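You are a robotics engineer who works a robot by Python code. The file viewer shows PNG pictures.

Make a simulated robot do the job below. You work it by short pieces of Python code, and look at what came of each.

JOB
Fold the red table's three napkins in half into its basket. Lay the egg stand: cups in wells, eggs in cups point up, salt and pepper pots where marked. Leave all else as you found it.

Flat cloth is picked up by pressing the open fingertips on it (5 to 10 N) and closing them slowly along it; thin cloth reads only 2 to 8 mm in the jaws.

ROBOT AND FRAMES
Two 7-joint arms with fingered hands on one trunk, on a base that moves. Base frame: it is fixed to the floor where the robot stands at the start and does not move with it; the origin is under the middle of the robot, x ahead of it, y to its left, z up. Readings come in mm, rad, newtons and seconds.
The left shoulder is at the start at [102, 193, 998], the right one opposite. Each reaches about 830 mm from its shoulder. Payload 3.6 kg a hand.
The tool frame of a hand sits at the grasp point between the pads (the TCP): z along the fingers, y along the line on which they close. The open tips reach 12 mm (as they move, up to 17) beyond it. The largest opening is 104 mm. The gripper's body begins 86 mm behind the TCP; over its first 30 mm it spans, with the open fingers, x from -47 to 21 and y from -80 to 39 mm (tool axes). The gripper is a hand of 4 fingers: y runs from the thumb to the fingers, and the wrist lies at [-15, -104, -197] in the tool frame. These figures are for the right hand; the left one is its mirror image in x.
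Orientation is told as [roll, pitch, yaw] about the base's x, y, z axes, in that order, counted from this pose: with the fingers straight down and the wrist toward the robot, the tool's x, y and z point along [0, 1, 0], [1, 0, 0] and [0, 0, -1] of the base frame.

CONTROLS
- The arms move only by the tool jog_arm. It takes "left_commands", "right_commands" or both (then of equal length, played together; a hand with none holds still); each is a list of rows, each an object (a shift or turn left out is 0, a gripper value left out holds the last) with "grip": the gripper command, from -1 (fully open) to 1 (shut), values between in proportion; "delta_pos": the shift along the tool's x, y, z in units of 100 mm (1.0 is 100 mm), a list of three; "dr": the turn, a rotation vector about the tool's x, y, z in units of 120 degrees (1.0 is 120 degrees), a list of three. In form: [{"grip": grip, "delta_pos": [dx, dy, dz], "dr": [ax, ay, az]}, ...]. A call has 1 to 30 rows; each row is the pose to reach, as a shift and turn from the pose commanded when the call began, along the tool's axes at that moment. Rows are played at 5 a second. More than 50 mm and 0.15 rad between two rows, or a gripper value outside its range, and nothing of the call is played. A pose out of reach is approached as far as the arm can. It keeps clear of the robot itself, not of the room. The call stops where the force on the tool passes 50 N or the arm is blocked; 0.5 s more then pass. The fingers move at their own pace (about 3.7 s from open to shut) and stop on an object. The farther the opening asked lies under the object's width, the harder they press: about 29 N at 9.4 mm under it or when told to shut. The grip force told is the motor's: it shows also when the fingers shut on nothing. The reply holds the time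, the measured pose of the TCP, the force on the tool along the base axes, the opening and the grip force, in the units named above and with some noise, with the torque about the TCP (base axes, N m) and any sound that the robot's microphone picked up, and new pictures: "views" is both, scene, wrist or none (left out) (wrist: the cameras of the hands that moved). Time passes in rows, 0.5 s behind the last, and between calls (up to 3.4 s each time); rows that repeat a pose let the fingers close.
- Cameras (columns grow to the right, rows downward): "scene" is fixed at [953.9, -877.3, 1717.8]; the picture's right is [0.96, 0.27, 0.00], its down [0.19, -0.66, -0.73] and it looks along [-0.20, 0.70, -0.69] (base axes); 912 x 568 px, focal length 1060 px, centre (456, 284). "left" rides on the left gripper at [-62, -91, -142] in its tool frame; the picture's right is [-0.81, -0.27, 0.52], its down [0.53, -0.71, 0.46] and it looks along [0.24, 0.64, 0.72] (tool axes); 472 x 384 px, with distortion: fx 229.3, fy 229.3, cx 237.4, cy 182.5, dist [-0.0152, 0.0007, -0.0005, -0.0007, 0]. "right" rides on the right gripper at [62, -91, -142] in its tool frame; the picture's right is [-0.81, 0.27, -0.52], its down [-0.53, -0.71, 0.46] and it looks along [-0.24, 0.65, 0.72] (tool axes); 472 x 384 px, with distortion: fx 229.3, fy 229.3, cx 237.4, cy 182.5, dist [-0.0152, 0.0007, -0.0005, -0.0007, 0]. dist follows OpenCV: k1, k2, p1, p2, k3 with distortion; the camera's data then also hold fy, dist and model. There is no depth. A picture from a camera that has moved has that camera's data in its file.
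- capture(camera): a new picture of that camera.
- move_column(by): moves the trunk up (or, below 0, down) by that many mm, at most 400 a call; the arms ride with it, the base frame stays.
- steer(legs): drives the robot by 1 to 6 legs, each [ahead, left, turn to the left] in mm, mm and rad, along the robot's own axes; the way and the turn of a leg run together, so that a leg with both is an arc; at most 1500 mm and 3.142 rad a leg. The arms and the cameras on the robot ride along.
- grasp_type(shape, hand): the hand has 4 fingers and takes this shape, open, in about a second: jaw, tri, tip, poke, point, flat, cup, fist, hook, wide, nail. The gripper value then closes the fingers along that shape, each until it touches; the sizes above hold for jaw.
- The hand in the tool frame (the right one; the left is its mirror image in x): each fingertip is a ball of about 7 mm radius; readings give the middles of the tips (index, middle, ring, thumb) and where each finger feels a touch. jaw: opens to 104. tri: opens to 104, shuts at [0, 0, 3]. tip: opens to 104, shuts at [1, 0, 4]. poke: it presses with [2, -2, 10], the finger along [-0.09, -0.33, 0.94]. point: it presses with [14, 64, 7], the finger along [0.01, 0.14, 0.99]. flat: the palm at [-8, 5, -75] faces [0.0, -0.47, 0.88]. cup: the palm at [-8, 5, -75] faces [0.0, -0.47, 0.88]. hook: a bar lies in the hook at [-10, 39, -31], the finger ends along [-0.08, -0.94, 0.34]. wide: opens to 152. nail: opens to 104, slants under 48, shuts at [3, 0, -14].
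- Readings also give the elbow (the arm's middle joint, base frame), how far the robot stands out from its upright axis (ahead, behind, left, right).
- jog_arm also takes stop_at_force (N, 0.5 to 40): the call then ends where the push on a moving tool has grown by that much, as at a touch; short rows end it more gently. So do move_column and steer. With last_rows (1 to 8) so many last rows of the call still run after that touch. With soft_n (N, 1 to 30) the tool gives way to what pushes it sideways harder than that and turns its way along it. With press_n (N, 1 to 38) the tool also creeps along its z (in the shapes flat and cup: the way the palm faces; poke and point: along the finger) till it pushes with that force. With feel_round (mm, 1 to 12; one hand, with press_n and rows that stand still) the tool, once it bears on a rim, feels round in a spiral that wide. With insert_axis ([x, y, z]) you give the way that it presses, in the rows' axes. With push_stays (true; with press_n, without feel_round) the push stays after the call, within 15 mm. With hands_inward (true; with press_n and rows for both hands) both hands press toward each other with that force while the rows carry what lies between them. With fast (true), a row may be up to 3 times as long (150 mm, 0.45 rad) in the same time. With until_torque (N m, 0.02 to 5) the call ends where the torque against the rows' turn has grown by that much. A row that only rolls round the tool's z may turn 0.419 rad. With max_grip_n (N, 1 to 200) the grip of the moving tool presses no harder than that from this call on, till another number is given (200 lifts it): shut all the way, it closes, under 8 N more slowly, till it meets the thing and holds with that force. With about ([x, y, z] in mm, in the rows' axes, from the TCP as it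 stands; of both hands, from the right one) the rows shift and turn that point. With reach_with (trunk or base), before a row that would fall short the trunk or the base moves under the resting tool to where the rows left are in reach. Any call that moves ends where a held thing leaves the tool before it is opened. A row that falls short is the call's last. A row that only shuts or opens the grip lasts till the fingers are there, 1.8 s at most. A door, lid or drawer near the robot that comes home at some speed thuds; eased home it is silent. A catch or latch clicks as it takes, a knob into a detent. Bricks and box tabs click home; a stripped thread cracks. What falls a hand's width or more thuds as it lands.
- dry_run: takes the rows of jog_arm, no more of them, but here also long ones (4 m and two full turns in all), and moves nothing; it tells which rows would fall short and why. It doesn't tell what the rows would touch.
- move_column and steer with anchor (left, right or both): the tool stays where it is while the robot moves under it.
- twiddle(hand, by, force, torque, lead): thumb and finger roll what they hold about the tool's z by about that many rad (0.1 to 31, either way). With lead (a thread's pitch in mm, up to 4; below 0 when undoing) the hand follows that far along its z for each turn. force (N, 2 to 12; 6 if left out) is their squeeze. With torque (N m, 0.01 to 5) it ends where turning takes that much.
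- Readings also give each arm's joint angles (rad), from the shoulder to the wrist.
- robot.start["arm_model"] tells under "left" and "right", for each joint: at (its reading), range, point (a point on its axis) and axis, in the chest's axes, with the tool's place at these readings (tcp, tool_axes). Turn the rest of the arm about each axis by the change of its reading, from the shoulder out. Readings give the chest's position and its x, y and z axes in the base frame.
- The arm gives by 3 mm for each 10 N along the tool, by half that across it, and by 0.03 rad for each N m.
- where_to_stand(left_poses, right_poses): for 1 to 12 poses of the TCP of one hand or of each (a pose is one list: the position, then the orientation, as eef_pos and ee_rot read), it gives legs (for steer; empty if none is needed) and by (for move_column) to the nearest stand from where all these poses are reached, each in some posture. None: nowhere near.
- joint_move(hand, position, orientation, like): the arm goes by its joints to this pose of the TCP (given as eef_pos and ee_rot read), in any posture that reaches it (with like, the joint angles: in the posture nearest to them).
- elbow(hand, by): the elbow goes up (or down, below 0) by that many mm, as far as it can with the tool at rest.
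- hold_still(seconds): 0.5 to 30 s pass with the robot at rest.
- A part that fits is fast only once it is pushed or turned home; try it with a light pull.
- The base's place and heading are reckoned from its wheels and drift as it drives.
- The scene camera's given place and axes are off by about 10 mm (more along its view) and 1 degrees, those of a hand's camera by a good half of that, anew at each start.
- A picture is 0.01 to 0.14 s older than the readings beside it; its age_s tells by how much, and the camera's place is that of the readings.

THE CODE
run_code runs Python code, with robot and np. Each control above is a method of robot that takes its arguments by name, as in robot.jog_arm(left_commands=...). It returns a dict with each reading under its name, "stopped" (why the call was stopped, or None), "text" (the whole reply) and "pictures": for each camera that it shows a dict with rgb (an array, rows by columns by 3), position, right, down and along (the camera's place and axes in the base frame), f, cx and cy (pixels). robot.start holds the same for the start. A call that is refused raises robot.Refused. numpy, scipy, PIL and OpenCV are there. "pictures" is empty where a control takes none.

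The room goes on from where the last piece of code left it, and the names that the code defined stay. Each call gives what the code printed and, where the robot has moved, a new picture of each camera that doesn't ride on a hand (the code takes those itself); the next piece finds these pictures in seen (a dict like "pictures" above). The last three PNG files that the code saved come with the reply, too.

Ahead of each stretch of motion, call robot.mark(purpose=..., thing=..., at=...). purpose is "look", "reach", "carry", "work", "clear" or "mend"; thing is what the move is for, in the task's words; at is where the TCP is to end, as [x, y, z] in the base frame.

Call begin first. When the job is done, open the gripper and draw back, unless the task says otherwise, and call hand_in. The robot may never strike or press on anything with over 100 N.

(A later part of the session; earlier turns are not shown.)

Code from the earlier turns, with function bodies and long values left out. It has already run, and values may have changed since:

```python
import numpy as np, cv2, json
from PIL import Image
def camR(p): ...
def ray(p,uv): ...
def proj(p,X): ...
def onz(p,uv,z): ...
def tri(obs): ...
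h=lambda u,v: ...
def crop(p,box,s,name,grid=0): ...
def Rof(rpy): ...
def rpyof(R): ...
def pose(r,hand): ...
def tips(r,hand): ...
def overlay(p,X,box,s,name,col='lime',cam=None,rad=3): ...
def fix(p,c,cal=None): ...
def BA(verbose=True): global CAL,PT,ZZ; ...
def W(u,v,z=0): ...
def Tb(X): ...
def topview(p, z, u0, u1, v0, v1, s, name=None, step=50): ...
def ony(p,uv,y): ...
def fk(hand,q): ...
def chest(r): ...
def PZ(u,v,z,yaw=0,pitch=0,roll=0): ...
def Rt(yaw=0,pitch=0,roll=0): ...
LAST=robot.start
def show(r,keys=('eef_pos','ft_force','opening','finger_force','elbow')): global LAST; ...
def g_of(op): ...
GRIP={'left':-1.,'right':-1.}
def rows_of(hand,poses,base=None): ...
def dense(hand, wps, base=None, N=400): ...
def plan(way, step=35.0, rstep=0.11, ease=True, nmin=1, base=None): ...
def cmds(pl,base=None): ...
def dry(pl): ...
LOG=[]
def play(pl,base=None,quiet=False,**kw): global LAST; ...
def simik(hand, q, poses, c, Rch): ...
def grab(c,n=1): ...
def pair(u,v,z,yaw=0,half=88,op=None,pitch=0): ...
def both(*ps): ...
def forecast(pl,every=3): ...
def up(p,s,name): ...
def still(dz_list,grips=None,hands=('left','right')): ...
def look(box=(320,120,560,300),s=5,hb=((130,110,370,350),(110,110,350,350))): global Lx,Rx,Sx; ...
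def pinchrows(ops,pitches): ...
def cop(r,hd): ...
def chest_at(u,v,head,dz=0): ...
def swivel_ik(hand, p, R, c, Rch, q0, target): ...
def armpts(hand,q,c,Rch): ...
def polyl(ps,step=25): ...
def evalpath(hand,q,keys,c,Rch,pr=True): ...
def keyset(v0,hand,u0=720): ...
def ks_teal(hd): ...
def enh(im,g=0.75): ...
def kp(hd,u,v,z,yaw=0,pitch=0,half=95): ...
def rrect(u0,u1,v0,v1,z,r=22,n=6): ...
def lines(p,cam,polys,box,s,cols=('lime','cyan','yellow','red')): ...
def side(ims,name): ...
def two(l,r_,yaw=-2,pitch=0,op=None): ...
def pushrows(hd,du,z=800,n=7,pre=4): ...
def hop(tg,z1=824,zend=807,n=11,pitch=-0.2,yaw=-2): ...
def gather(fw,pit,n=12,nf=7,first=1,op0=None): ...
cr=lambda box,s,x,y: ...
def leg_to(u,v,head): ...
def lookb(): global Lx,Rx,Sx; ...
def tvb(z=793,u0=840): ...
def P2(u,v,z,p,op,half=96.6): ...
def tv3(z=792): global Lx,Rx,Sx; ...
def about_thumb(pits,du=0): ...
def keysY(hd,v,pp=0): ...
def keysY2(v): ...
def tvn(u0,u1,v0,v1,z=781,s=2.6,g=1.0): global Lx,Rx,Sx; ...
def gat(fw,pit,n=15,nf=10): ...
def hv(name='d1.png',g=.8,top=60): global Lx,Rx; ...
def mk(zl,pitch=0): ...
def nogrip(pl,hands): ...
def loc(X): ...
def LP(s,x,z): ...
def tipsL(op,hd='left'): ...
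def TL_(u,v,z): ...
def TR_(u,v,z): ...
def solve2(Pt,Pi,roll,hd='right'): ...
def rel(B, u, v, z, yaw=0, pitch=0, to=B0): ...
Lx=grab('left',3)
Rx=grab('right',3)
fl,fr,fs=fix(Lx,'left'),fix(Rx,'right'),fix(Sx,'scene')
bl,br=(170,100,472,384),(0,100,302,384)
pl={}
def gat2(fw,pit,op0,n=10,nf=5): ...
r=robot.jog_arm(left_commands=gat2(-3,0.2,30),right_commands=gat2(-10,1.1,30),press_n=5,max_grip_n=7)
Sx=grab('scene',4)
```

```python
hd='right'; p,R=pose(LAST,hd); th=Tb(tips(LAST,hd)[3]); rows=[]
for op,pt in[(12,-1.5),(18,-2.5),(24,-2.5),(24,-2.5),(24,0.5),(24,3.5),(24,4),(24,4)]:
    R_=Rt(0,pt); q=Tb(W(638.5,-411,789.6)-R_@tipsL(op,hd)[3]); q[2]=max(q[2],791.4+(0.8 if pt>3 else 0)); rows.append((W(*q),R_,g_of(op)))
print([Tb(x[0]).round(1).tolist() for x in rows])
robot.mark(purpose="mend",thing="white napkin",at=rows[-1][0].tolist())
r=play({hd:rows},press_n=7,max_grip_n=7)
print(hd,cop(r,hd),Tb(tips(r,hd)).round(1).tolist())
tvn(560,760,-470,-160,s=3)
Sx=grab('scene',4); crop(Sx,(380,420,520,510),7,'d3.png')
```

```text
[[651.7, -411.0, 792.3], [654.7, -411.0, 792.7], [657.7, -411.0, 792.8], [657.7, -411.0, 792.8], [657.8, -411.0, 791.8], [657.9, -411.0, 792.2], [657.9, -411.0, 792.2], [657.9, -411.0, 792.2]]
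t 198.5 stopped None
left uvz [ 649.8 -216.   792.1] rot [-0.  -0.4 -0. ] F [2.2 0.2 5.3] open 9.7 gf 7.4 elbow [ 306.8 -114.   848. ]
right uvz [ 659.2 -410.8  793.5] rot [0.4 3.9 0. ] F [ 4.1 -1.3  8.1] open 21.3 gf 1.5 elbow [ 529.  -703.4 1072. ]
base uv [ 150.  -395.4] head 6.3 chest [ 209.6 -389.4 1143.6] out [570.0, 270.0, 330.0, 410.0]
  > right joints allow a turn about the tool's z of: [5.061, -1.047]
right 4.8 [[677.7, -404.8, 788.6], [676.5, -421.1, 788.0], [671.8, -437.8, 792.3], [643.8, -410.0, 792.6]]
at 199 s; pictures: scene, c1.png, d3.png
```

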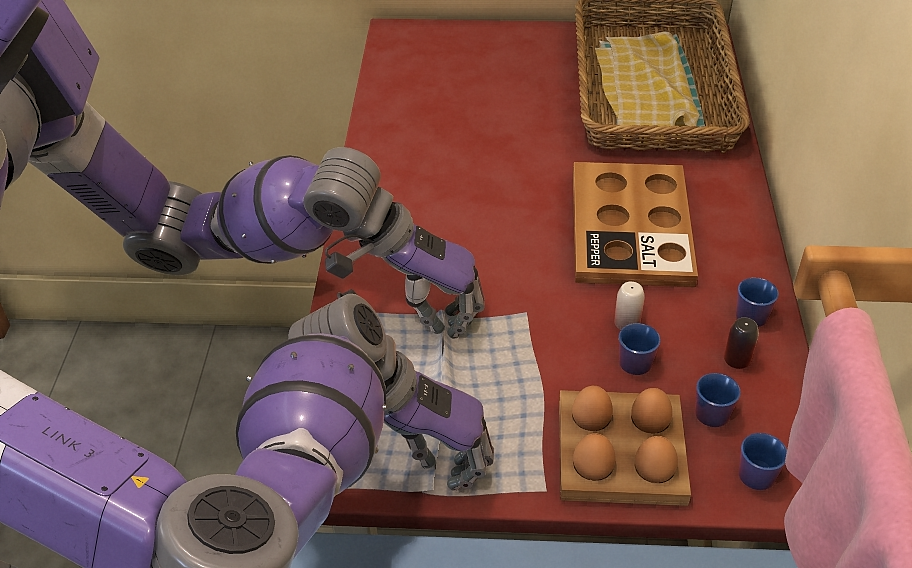

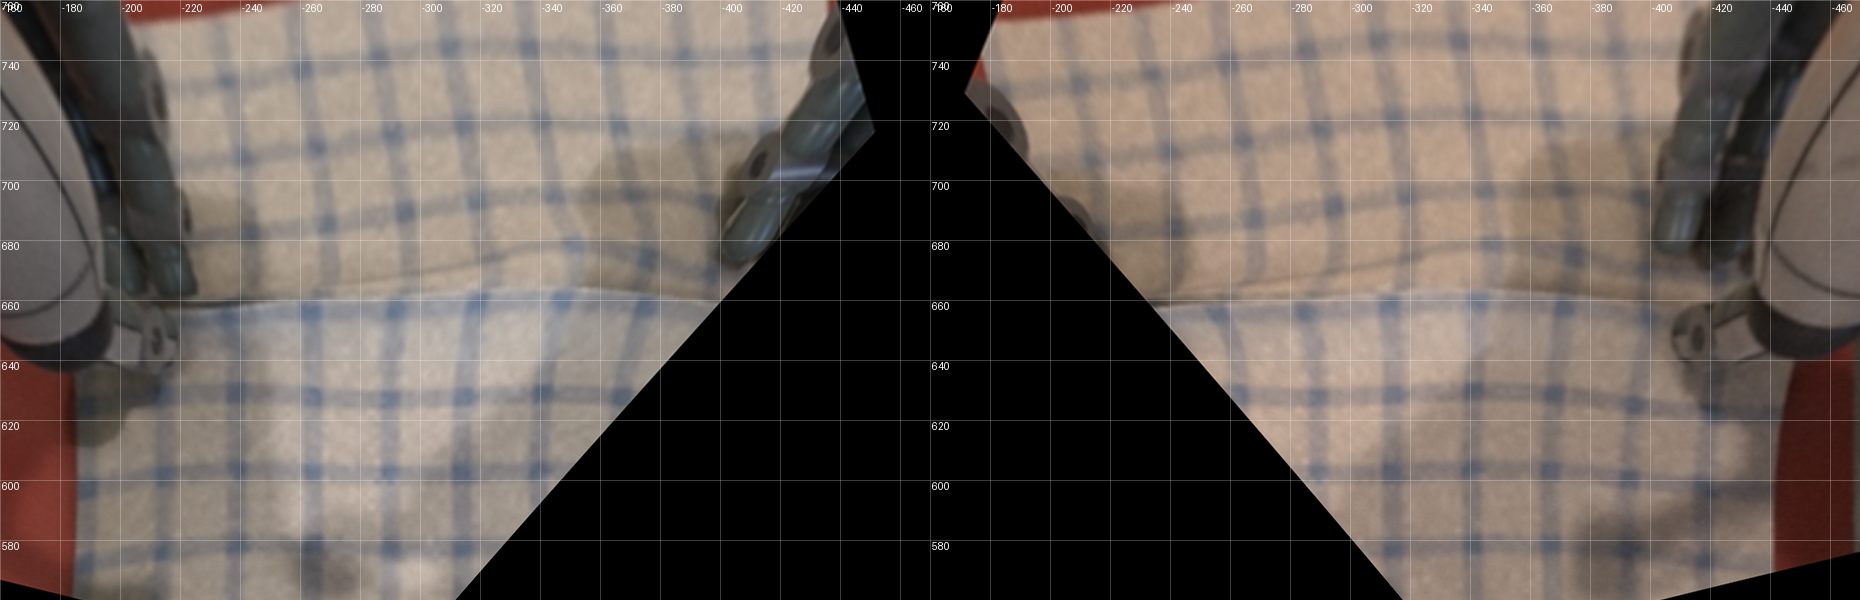

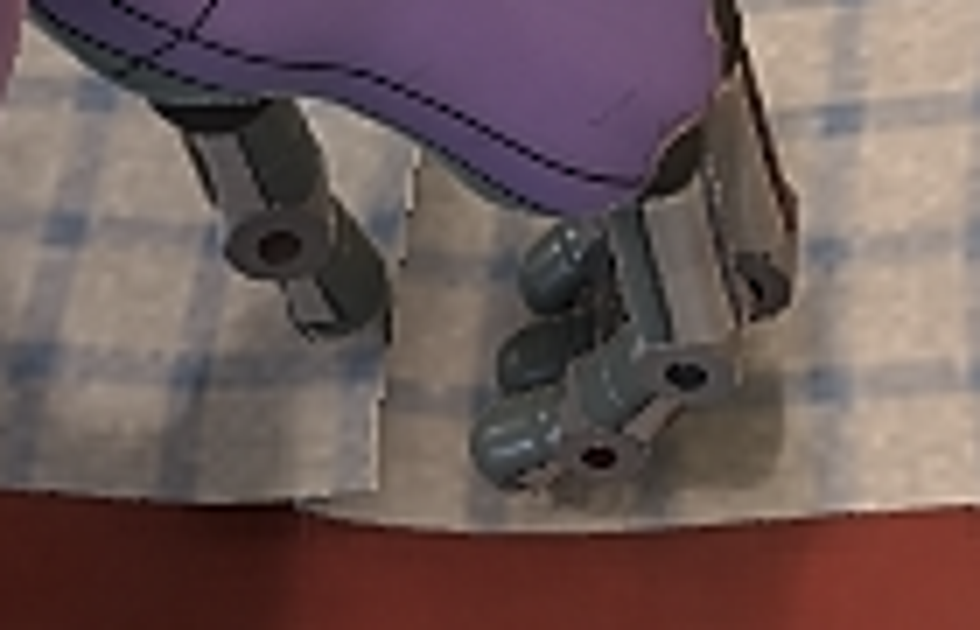

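```python
hd='right'; rows=[]
for op,pt,u,z in[(29,4,655.5,793.4),(35,4,652.5,793.6),(37,2.5,652,792.8),(37,0.7,652,791.8),(37,0.5,652,791.7),(43,0.5,652,791.7),(49,0.4,652,791.7),(52,0.3,652,791.7),(52,0.3,652,791.7)]:
    rows.append((W(u,-411,z),Rt(0,pt),g_of(op)))
r=play({hd:rows},press_n=8,max_grip_n=7)
print(hd,cop(r,hd),Tb(tips(r,hd)).round(1).tolist())
tvn(560,760,-470,-160,s=3)
Sx=grab('scene',4); crop(Sx,(380,420,520,510),7,'d3.png')
```

```text
t 201.0 stopped None
left uvz [ 649.3 -215.7  792.1] rot [-0.  -0.4 -0. ] F [2.  0.1 4.8] open 9.7 gf 7.3 elbow [ 306.8 -114.   848. ]
right uvz [ 648.2 -410.7  791.9] rot [-0.1  0.3 -0. ] F [-2.5 -0.   7.1] open 54.0 gf 0.2 elbow [ 527.8 -704.2 1067. ]
base uv [ 150.  -395.4] head 6.3 chest [ 209.1 -389.2 1143.6] out [570.0, 270.0, 330.0, 420.0]
  > right_touch: [[10.1, 38.2, 11.7], -, -, -]
  > right joints allow a turn about the tool's z of: [5.061, -1.047]
right 13.7 [[683.8, -404.5, 788.0], [681.9, -421.5, 788.7], [681.3, -437.9, 792.1], [613.9, -410.8, 788.8]]
at 201 s; pictures: scene, c1.png, d3.png
```

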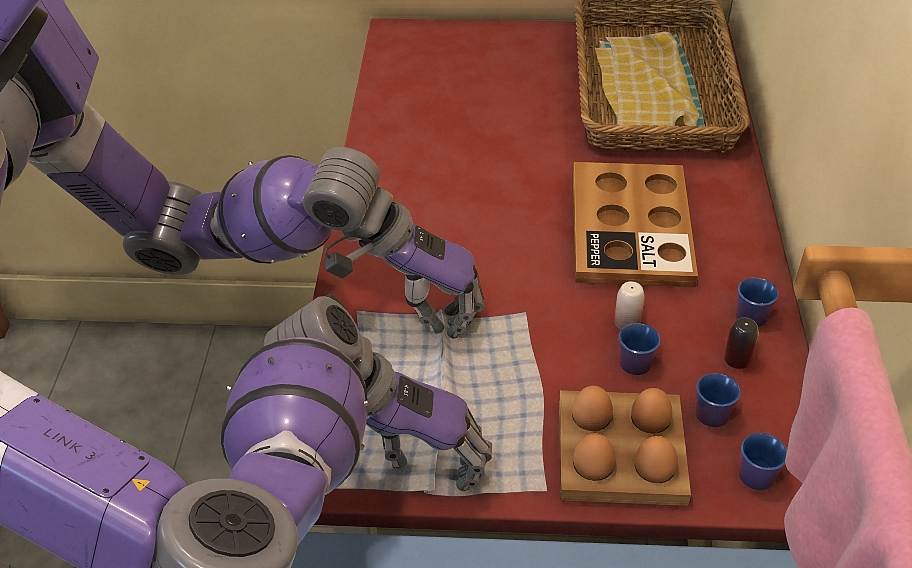

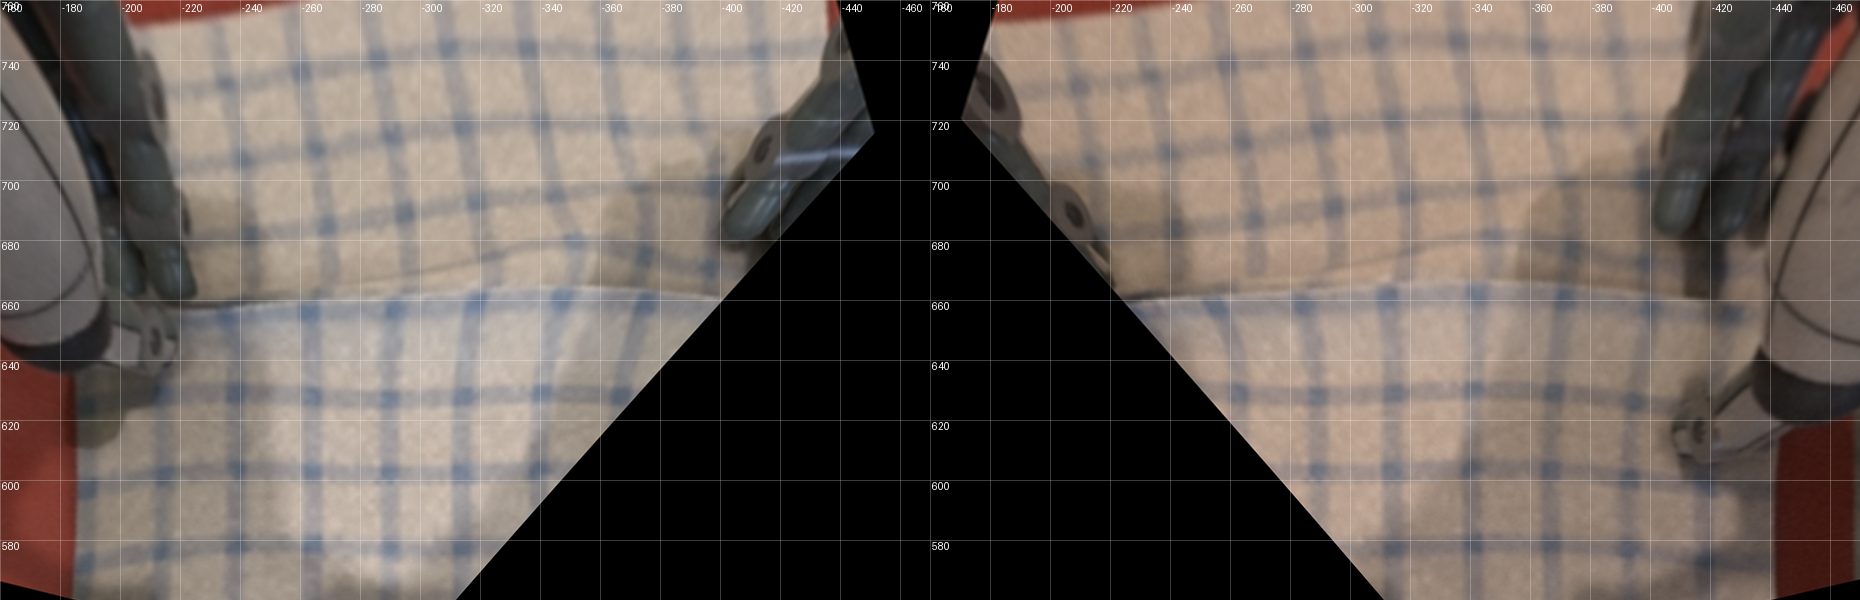

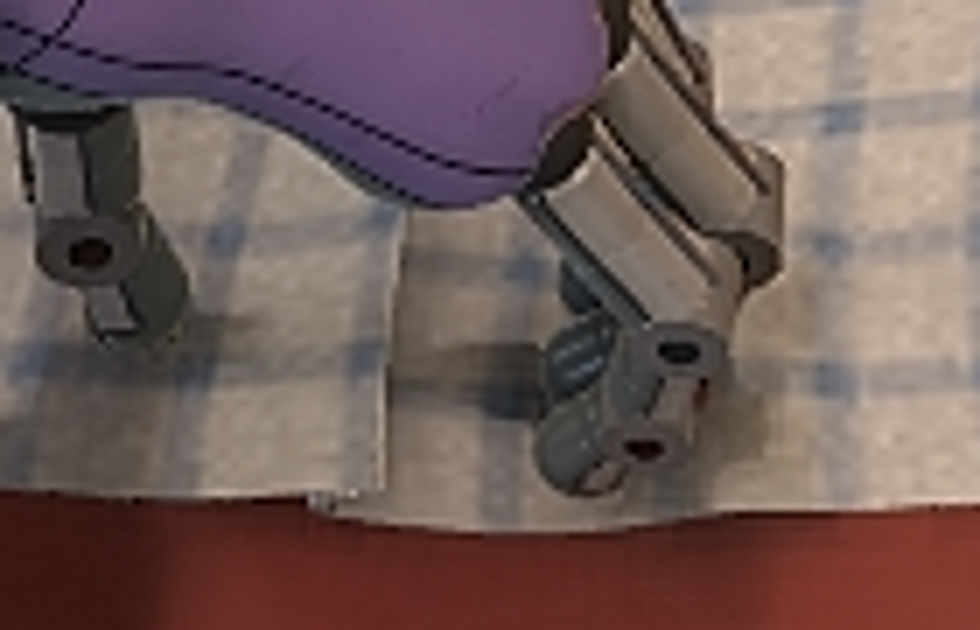

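```python
hd='right'; a=Tb(pose(LAST,hd)[0]); rows=[]
for op,pt,du in[(54,-0.7,0),(54,-0.7,0),(58,-0.7,-2),(63,-0.7,-4.5),(67,-0.7,-6.5),(67,-0.7,-6.5)]:
    rows.append((W(a[0]+du,a[1],a[2]),Rt(0,pt),g_of(op)))
r=play({hd:rows},press_n=8,max_grip_n=7)
print(hd,cop(r,hd),Tb(tips(r,hd)).round(1).tolist())
tvn(560,760,-470,-160,s=3)
Sx=grab('scene',4); crop(Sx,(370,420,520,510),7,'d3.png')
```

```text
t 202.7 stopped None
left uvz [ 649.5 -215.7  792. ] rot [-0.  -0.3 -0. ] F [1.9 0.4 5.1] open 9.7 gf 7.3 elbow [ 306.8 -114.   848. ]
right uvz [ 643.  -410.7  791.9] rot [-0.  -0.3 -0. ] F [-0.6 -0.1  7.5] open 69.4 gf 6.6 elbow [ 527.8 -704.2 1065. ]
base uv [ 150.  -395.4] head 6.3 chest [ 209.3 -389.1 1143.6] out [570.0, 270.0, 330.0, 420.0]
  > right joints allow a turn about the tool's z of: [5.061, -1.047]
right -23.0 [[682.2, -403.8, 787.8], [688.6, -422.1, 787.9], [682.7, -438.8, 791.7], [601.0, -410.2, 788.4]]
at 203 s; pictures: scene, c1.png, d3.png
```

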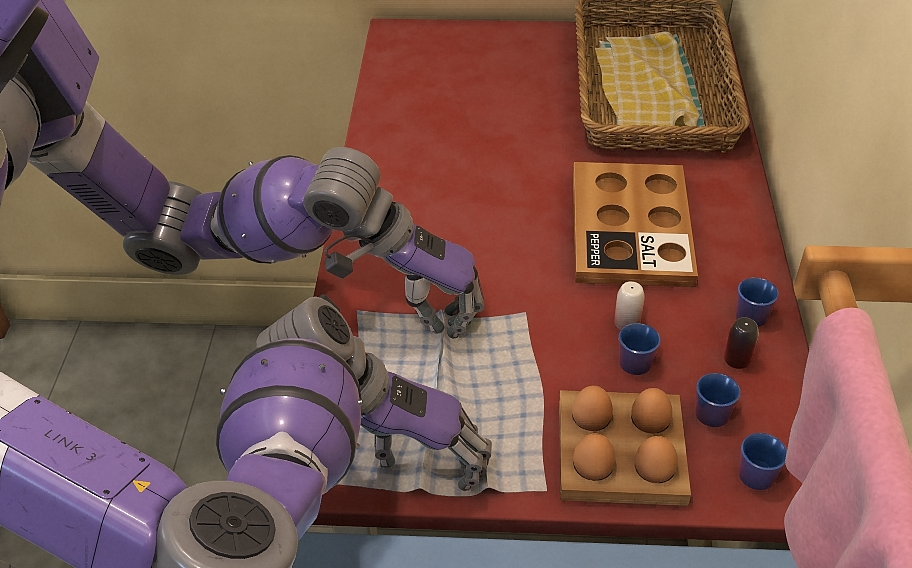

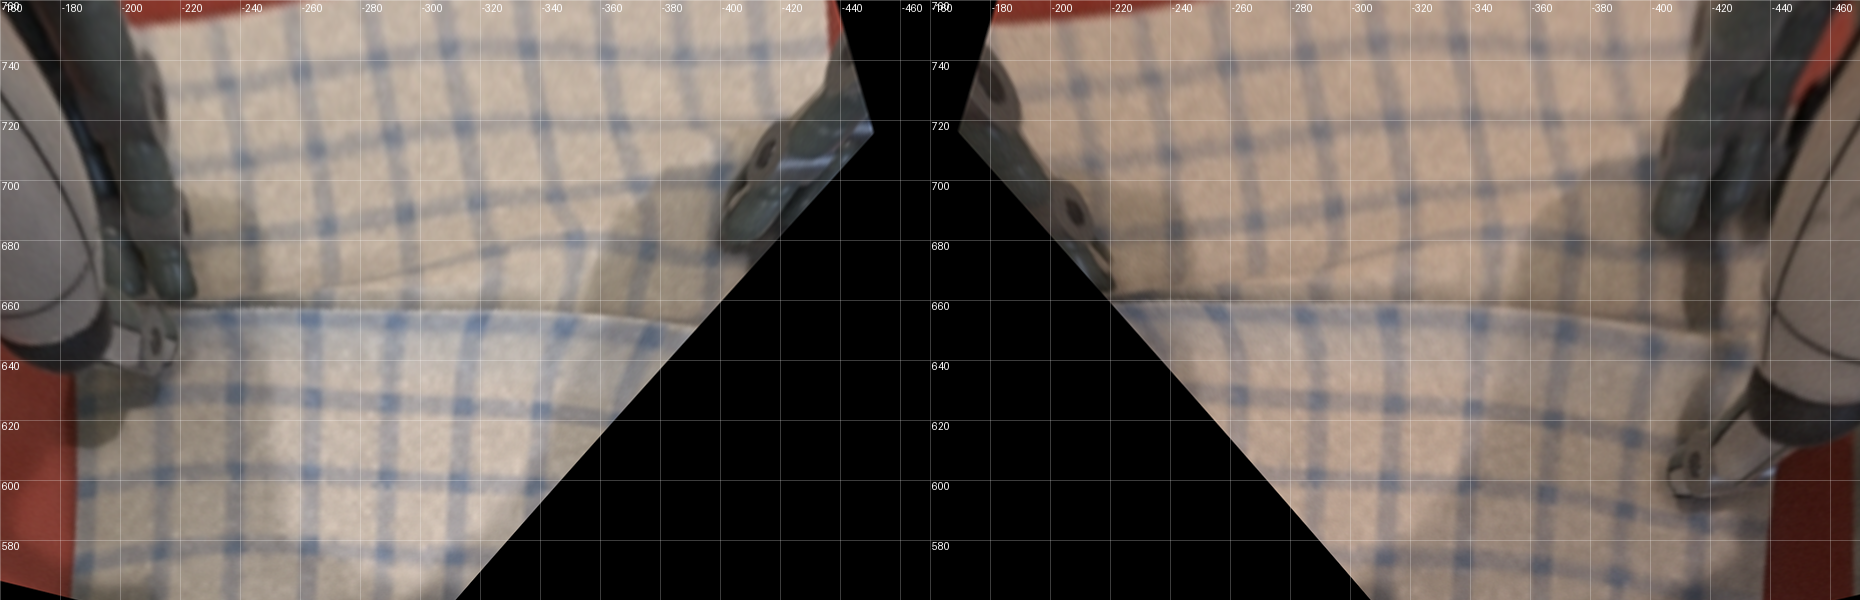

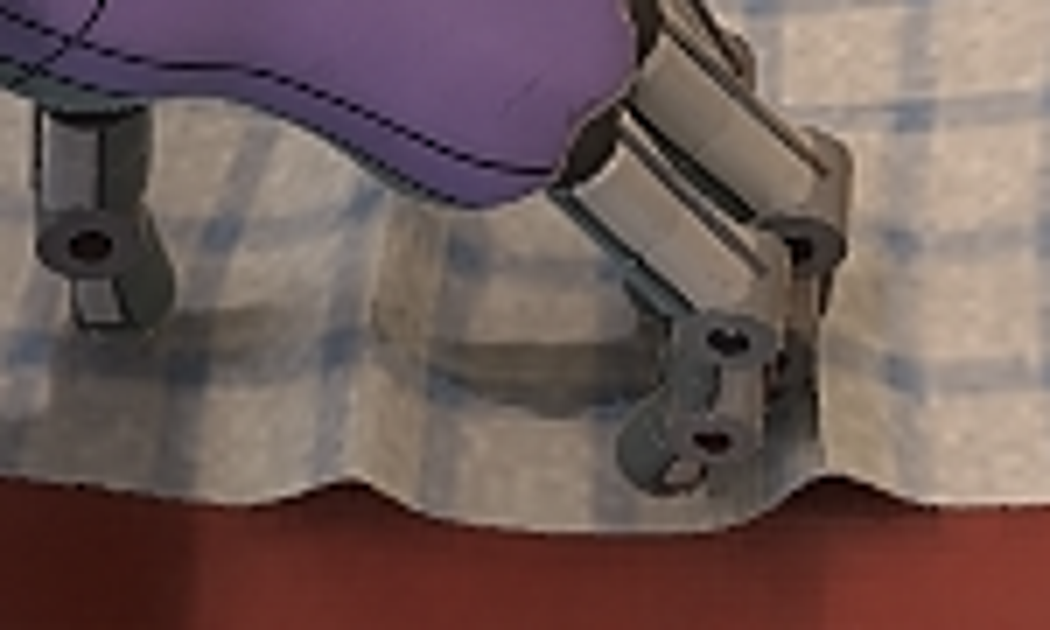

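```python
hd='right'; a=Tb(pose(LAST,hd)[0]); rows=[]
for op,pt,du,dz in[(69,2.5,0,1.5),(62,3,3,1.5),(56,3,6,1.5),(50,3,8.5,1.5),(44,3,11,1.3),(40,3,12.5,1.2),(40,2,12.5,0.8),(40,0.8,12.5,0),(40,0.7,12.5,0),(40,0.7,12.5,0)]:
    rows.append((W(a[0]+du,a[1],a[2]+dz),Rt(0,pt),g_of(op)))
r=play({hd:rows},press_n=8,max_grip_n=7)
print(hd,cop(r,hd),Tb(tips(r,hd)).round(1).tolist())
tvn(560,760,-470,-160,s=3)
Sx=grab('scene',4); crop(Sx,(370,420,520,510),7,'d3.png')
```

```text
t 205.4 stopped None
left uvz [ 649.6 -215.5  792. ] rot [ 0.1 -0.3 -0. ] F [1.3 0.8 5.4] open 9.2 gf 6.8 elbow [ 307.1 -113.   848. ]
right uvz [ 657.8 -410.3  791.9] rot [-0.1  0.1  0.2] F [ 4.5 -0.4  7.8] open 37.5 gf 2.1 elbow [ 528.  -703.2 1067. ]
base uv [ 150.  -395.4] head 6.3 chest [ 209.6 -389.1 1143.6] out [570.0, 270.0, 330.0, 410.0]
  > right joints allow a turn about the tool's z of: [5.061, -1.047]
right 8.3 [[677.2, -403.9, 788.2], [690.3, -422.0, 789.7], [680.1, -437.0, 791.7], [637.8, -409.9, 790.3]]
at 206 s; pictures: scene, c1.png, d3.png
```

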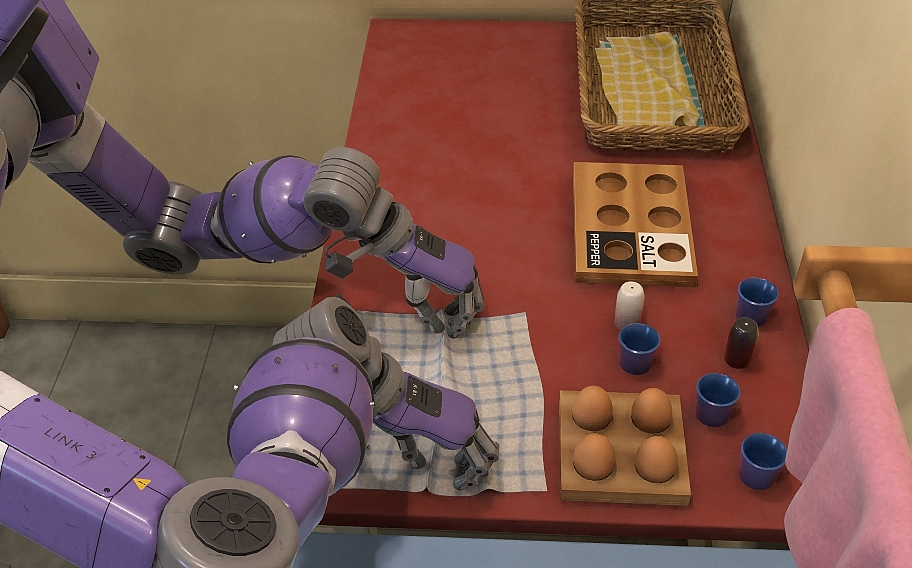

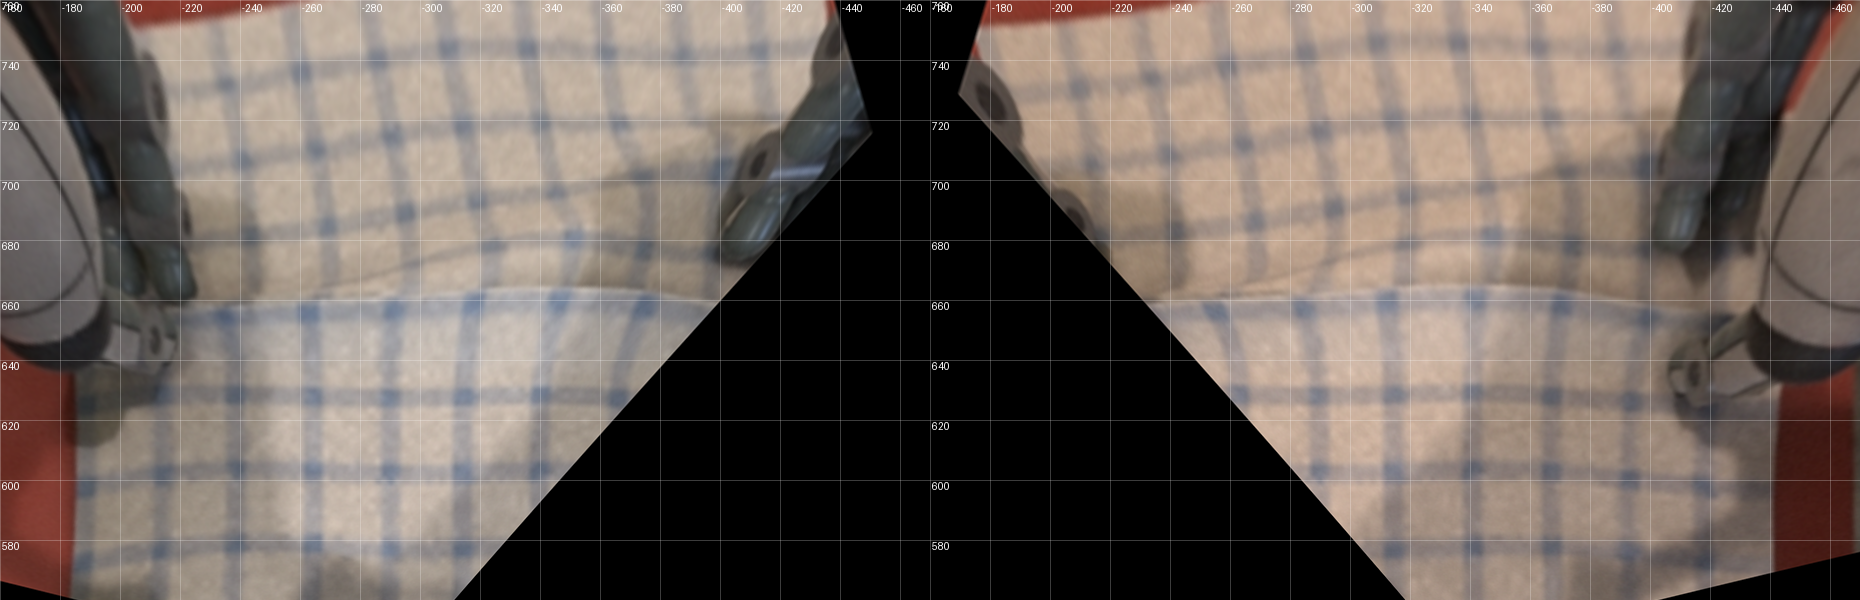

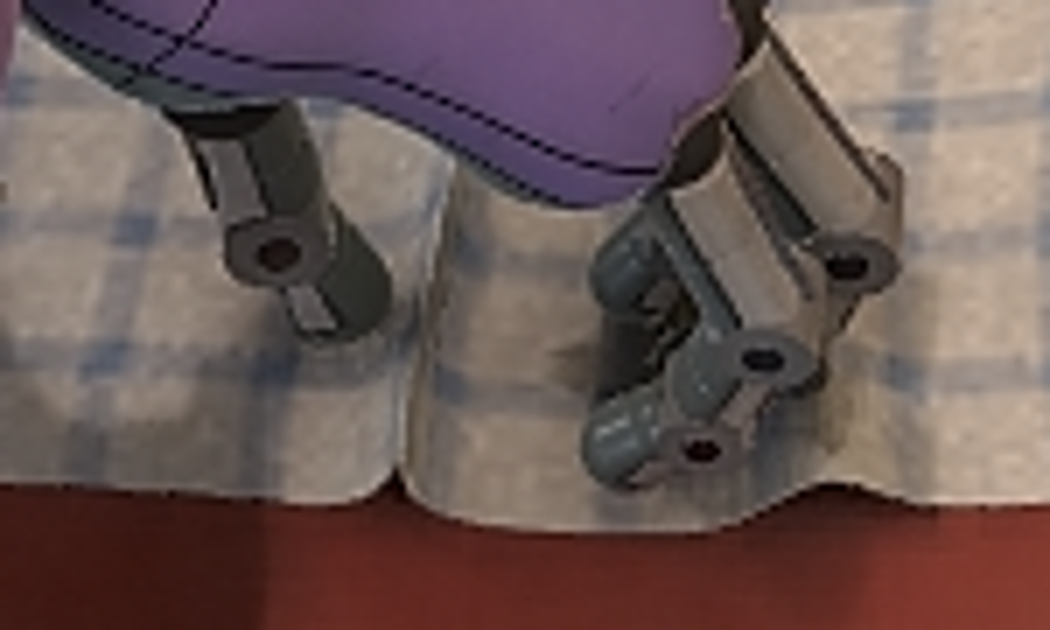

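```python
rows=[dict(delta_pos=[0,-0.02,-0.006],dr=[0.6/120,0,0])]*2+[dict(grip=1.,delta_pos=[0,-(2+15*min(1,(i+1)/5))/100,(-0.6+1.0*min(1,(i+1)/5))/100],dr=[0.9/120,0,0]) for i in range(9)]
robot.mark(purpose="work",thing="white napkin",at=W(641,-411,791.5).tolist())
r=robot.jog_arm(right_commands=rows,press_n=5.5,max_grip_n=14); LOG.append(r); GRIP.update(right=1.); show(r)
print(hd,cop(r,hd),Tb(tips(r,hd)).round(1).tolist())
tvn(560,760,-470,-160,s=3)
Sx=grab('scene',4); crop(Sx,(370,420,520,510),7,'d3.png')
```

```text
t 207.4 stopped stopped in row 6 (right hand): the held thing left the tool; the commanded pose is now the measured one
left uvz [ 649.6 -215.3  792.8] rot [ 0.1 -0.4  0. ] F [0.2 0.4 1.7] open 8.9 gf 7.3 elbow [ 307.1 -113.   849. ]
right uvz [ 649.9 -411.   792.4] rot [-0.2  0.9  0.4] F [ 0.9 -1.1  2.8] open 21.9 gf 0.1 elbow [ 527.8 -704.2 1067. ]
base uv [ 149.9 -395.4] head 6.3 chest [ 209.6 -389.2 1143.6] out [570.0, 270.0, 330.0, 420.0]
  > right joints allow a turn about the tool's z of: [5.061, -1.047]
  > stopped in row 6 (right hand): the held thing left the tool; the commanded pose is now the measured one
right -41.7 [[662.4, -404.3, 788.3], [676.3, -421.6, 788.0], [663.9, -438.4, 792.2], [635.4, -410.5, 790.6]]
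at 208 s; pictures: scene, c1.png, d3.png
```

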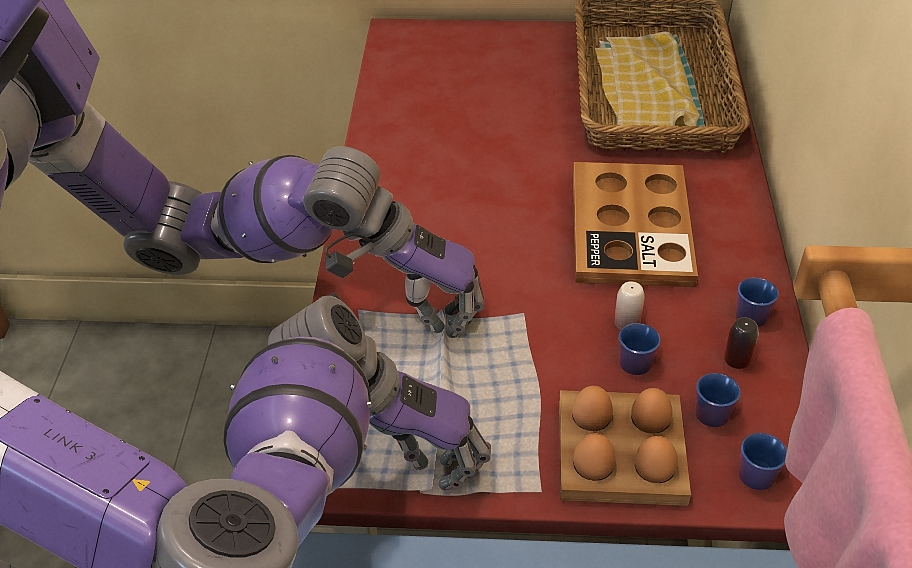

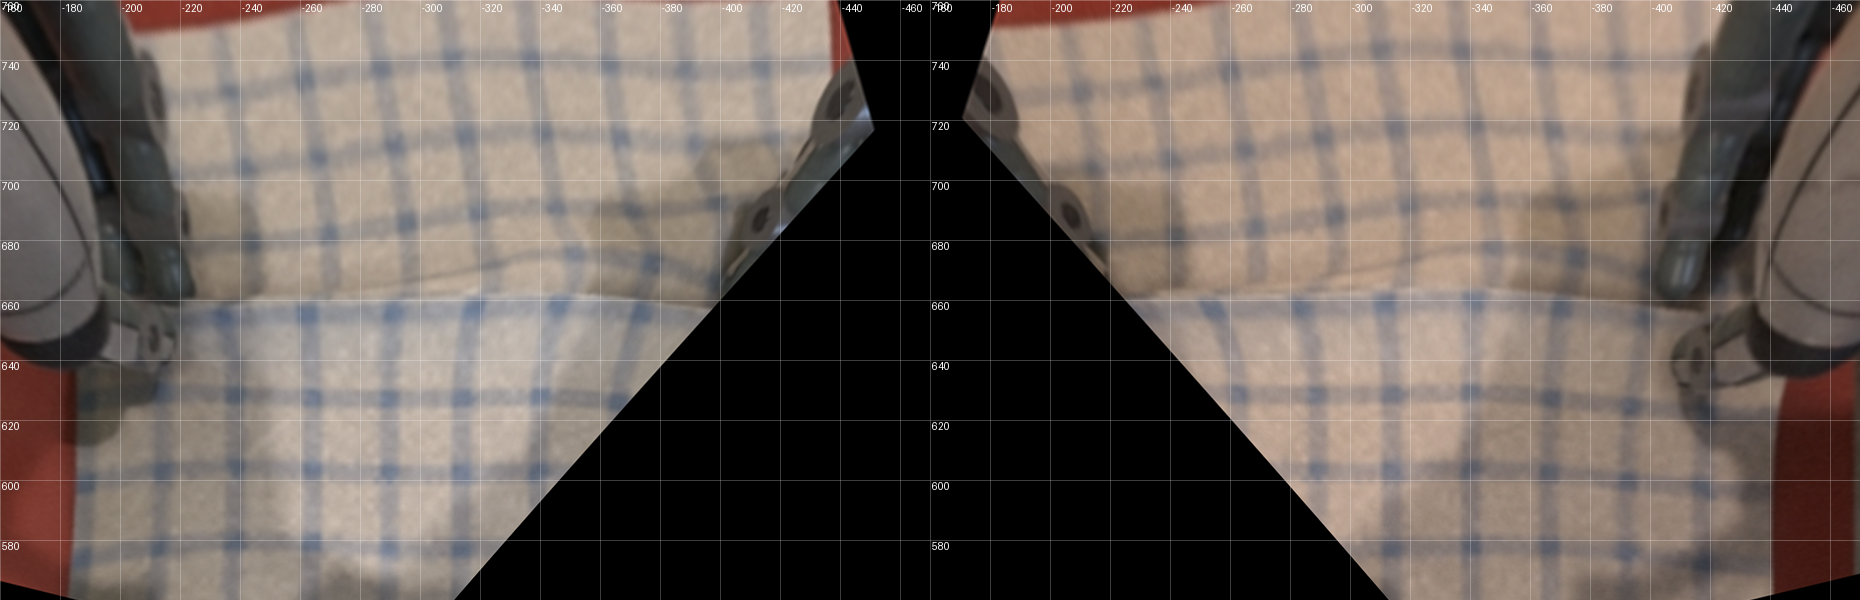

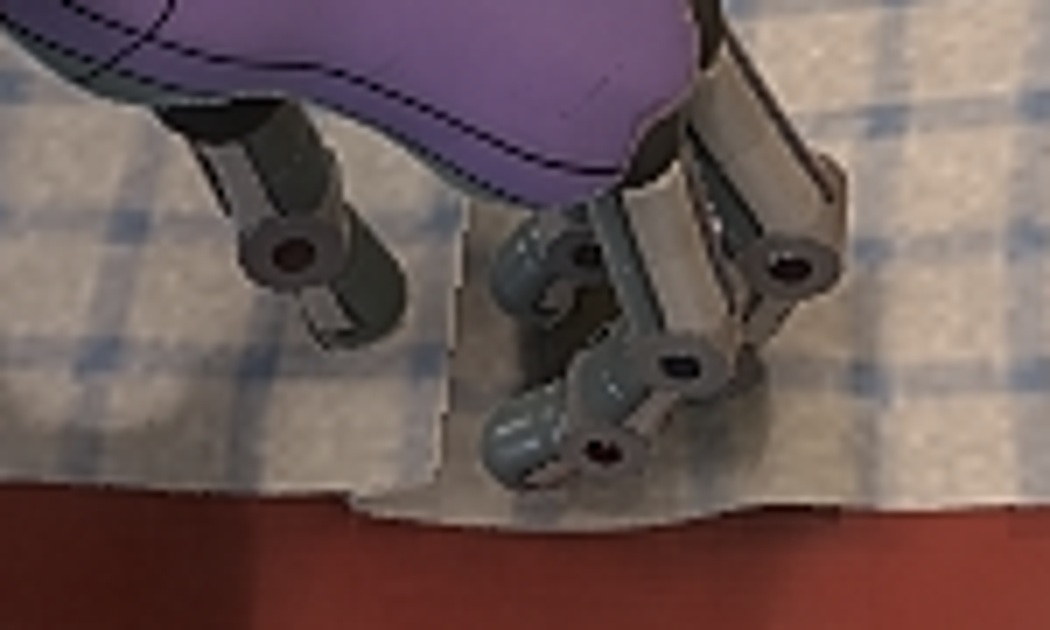

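```python
rows=[dict(delta_pos=[0,0,0.010],dr=[0,0,0])]*2+[dict(grip=1.,delta_pos=[0,-(9*min(1,(i+1)/4))/100,(1.0+0.8*min(1,(i+1)/4))/100],dr=[0,0,0]) for i in range(8)]
r=robot.jog_arm(right_commands=rows,press_n=6,max_grip_n=14); LOG.append(r); GRIP.update(right=1.); show(r)
print(hd,cop(r,hd),Tb(tips(r,hd)).round(1).tolist())
tvn(560,760,-470,-160,s=3)
Sx=grab('scene',4); crop(Sx,(370,420,520,510),7,'d3.png')
```

```text
t 209.8 stopped None
left uvz [ 649.5 -215.4  792.8] rot [ 0.1 -0.3 -0. ] F [-0.1  0.3  2. ] open 8.9 gf 7.2 elbow [ 307.1 -113.   849. ]
right uvz [ 642.1 -410.7  790.7] rot [-0.2  0.9  0.4] F [ 2.3 -0.4  3.6] open 2.4 gf 13.9 elbow [ 526.6 -704.9 1065. ]
base uv [ 150.  -395.4] head 6.3 chest [ 209.7 -389.1 1143.6] out [570.0, 270.0, 330.0, 420.0]
  > right joints allow a turn about the tool's z of: [5.061, -1.047]
right -28.5 [[639.5, -406.6, 788.7], [661.7, -421.1, 788.3], [649.0, -438.2, 790.3], [644.6, -415.8, 791.9]]
at 210 s; pictures: scene, c1.png, d3.png
```

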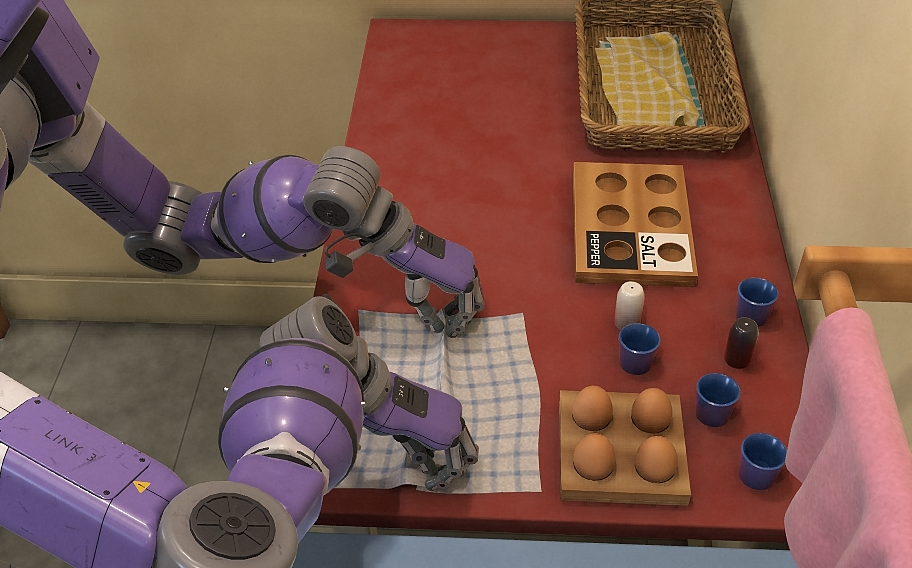

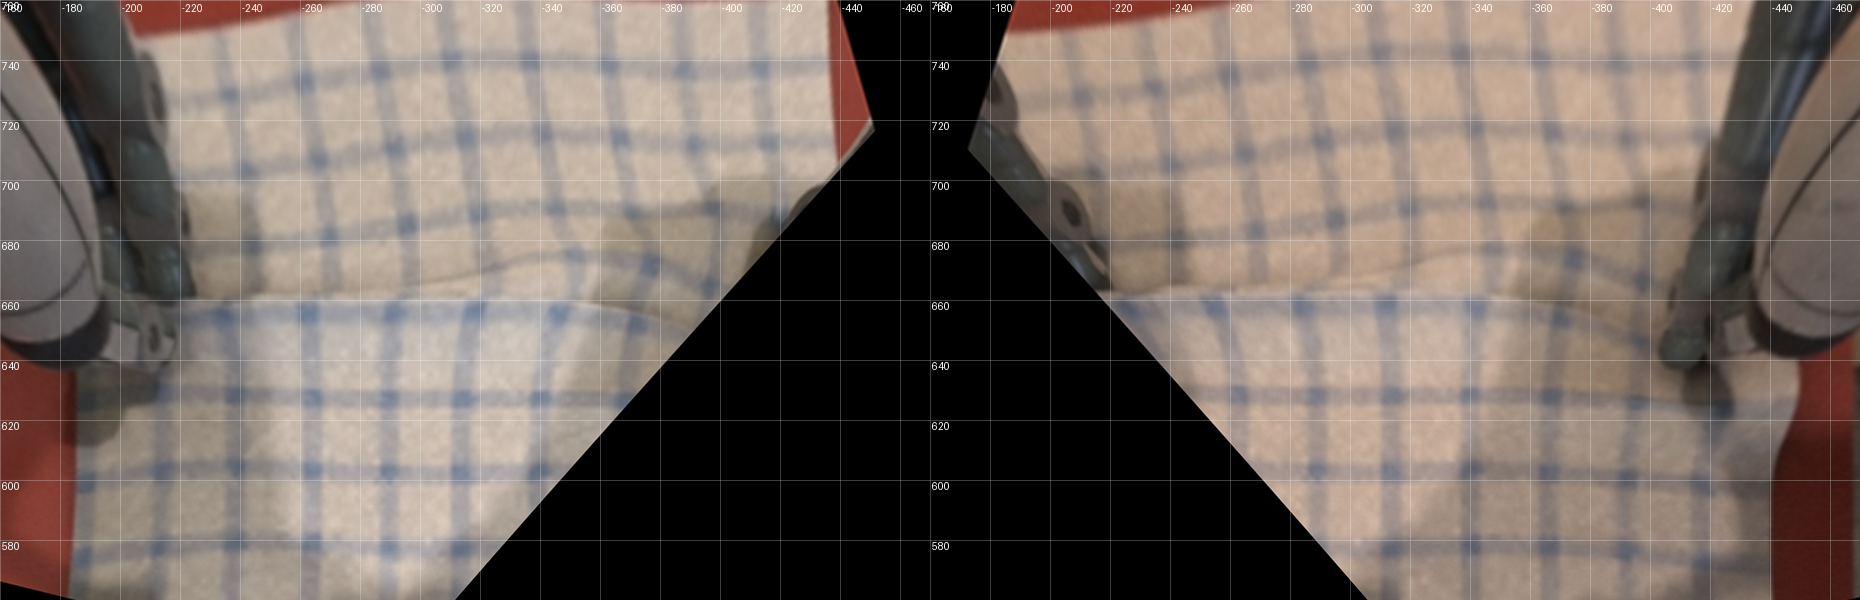

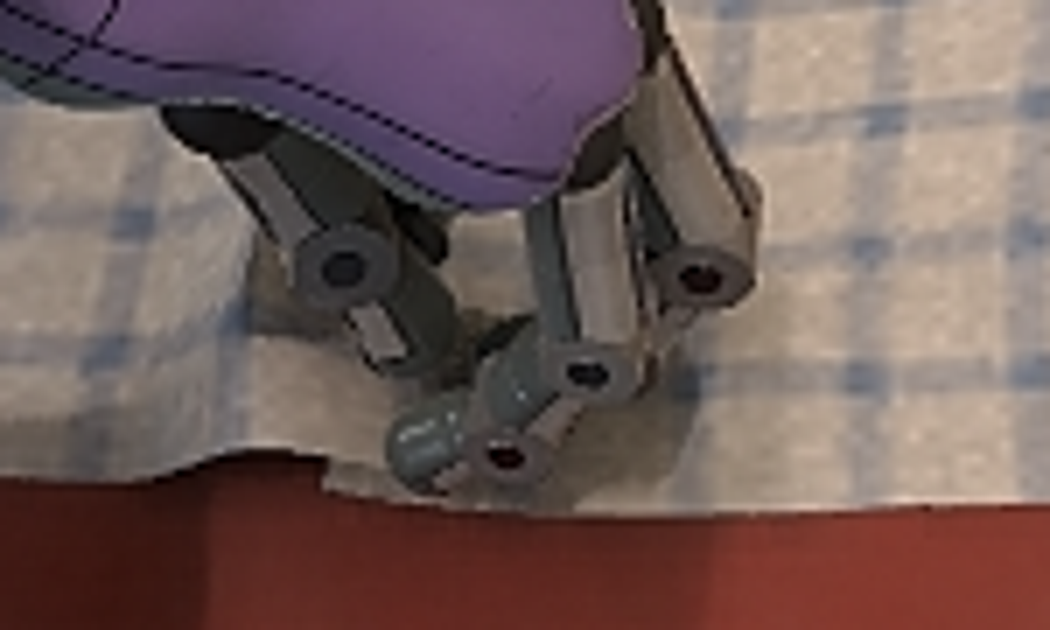

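```python
hv('d1.png',.9,0)
Sx=grab('scene',3); Image.fromarray(Sx['rgb']).save('s.png')
tvn(520,800,-470,-150,781,2.6)
show(LAST)
```

```text
t 209.8 stopped None
left uvz [ 649.5 -215.4  792.8] rot [ 0.1 -0.3 -0. ] F [-0.1  0.3  2. ] open 8.9 gf 7.2 elbow [ 307.1 -113.   849. ]
right uvz [ 642.1 -410.7  790.7] rot [-0.2  0.9  0.4] F [ 2.3 -0.4  3.6] open 2.4 gf 13.9 elbow [ 526.6 -704.9 1065. ]
base uv [ 150.  -395.4] head 6.3 chest [ 209.7 -389.1 1143.6] out [570.0, 270.0, 330.0, 420.0]
  > right joints allow a turn about the tool's z of: [5.061, -1.047]
at 210 s; pictures: d1.png, s.png, c1.png
```

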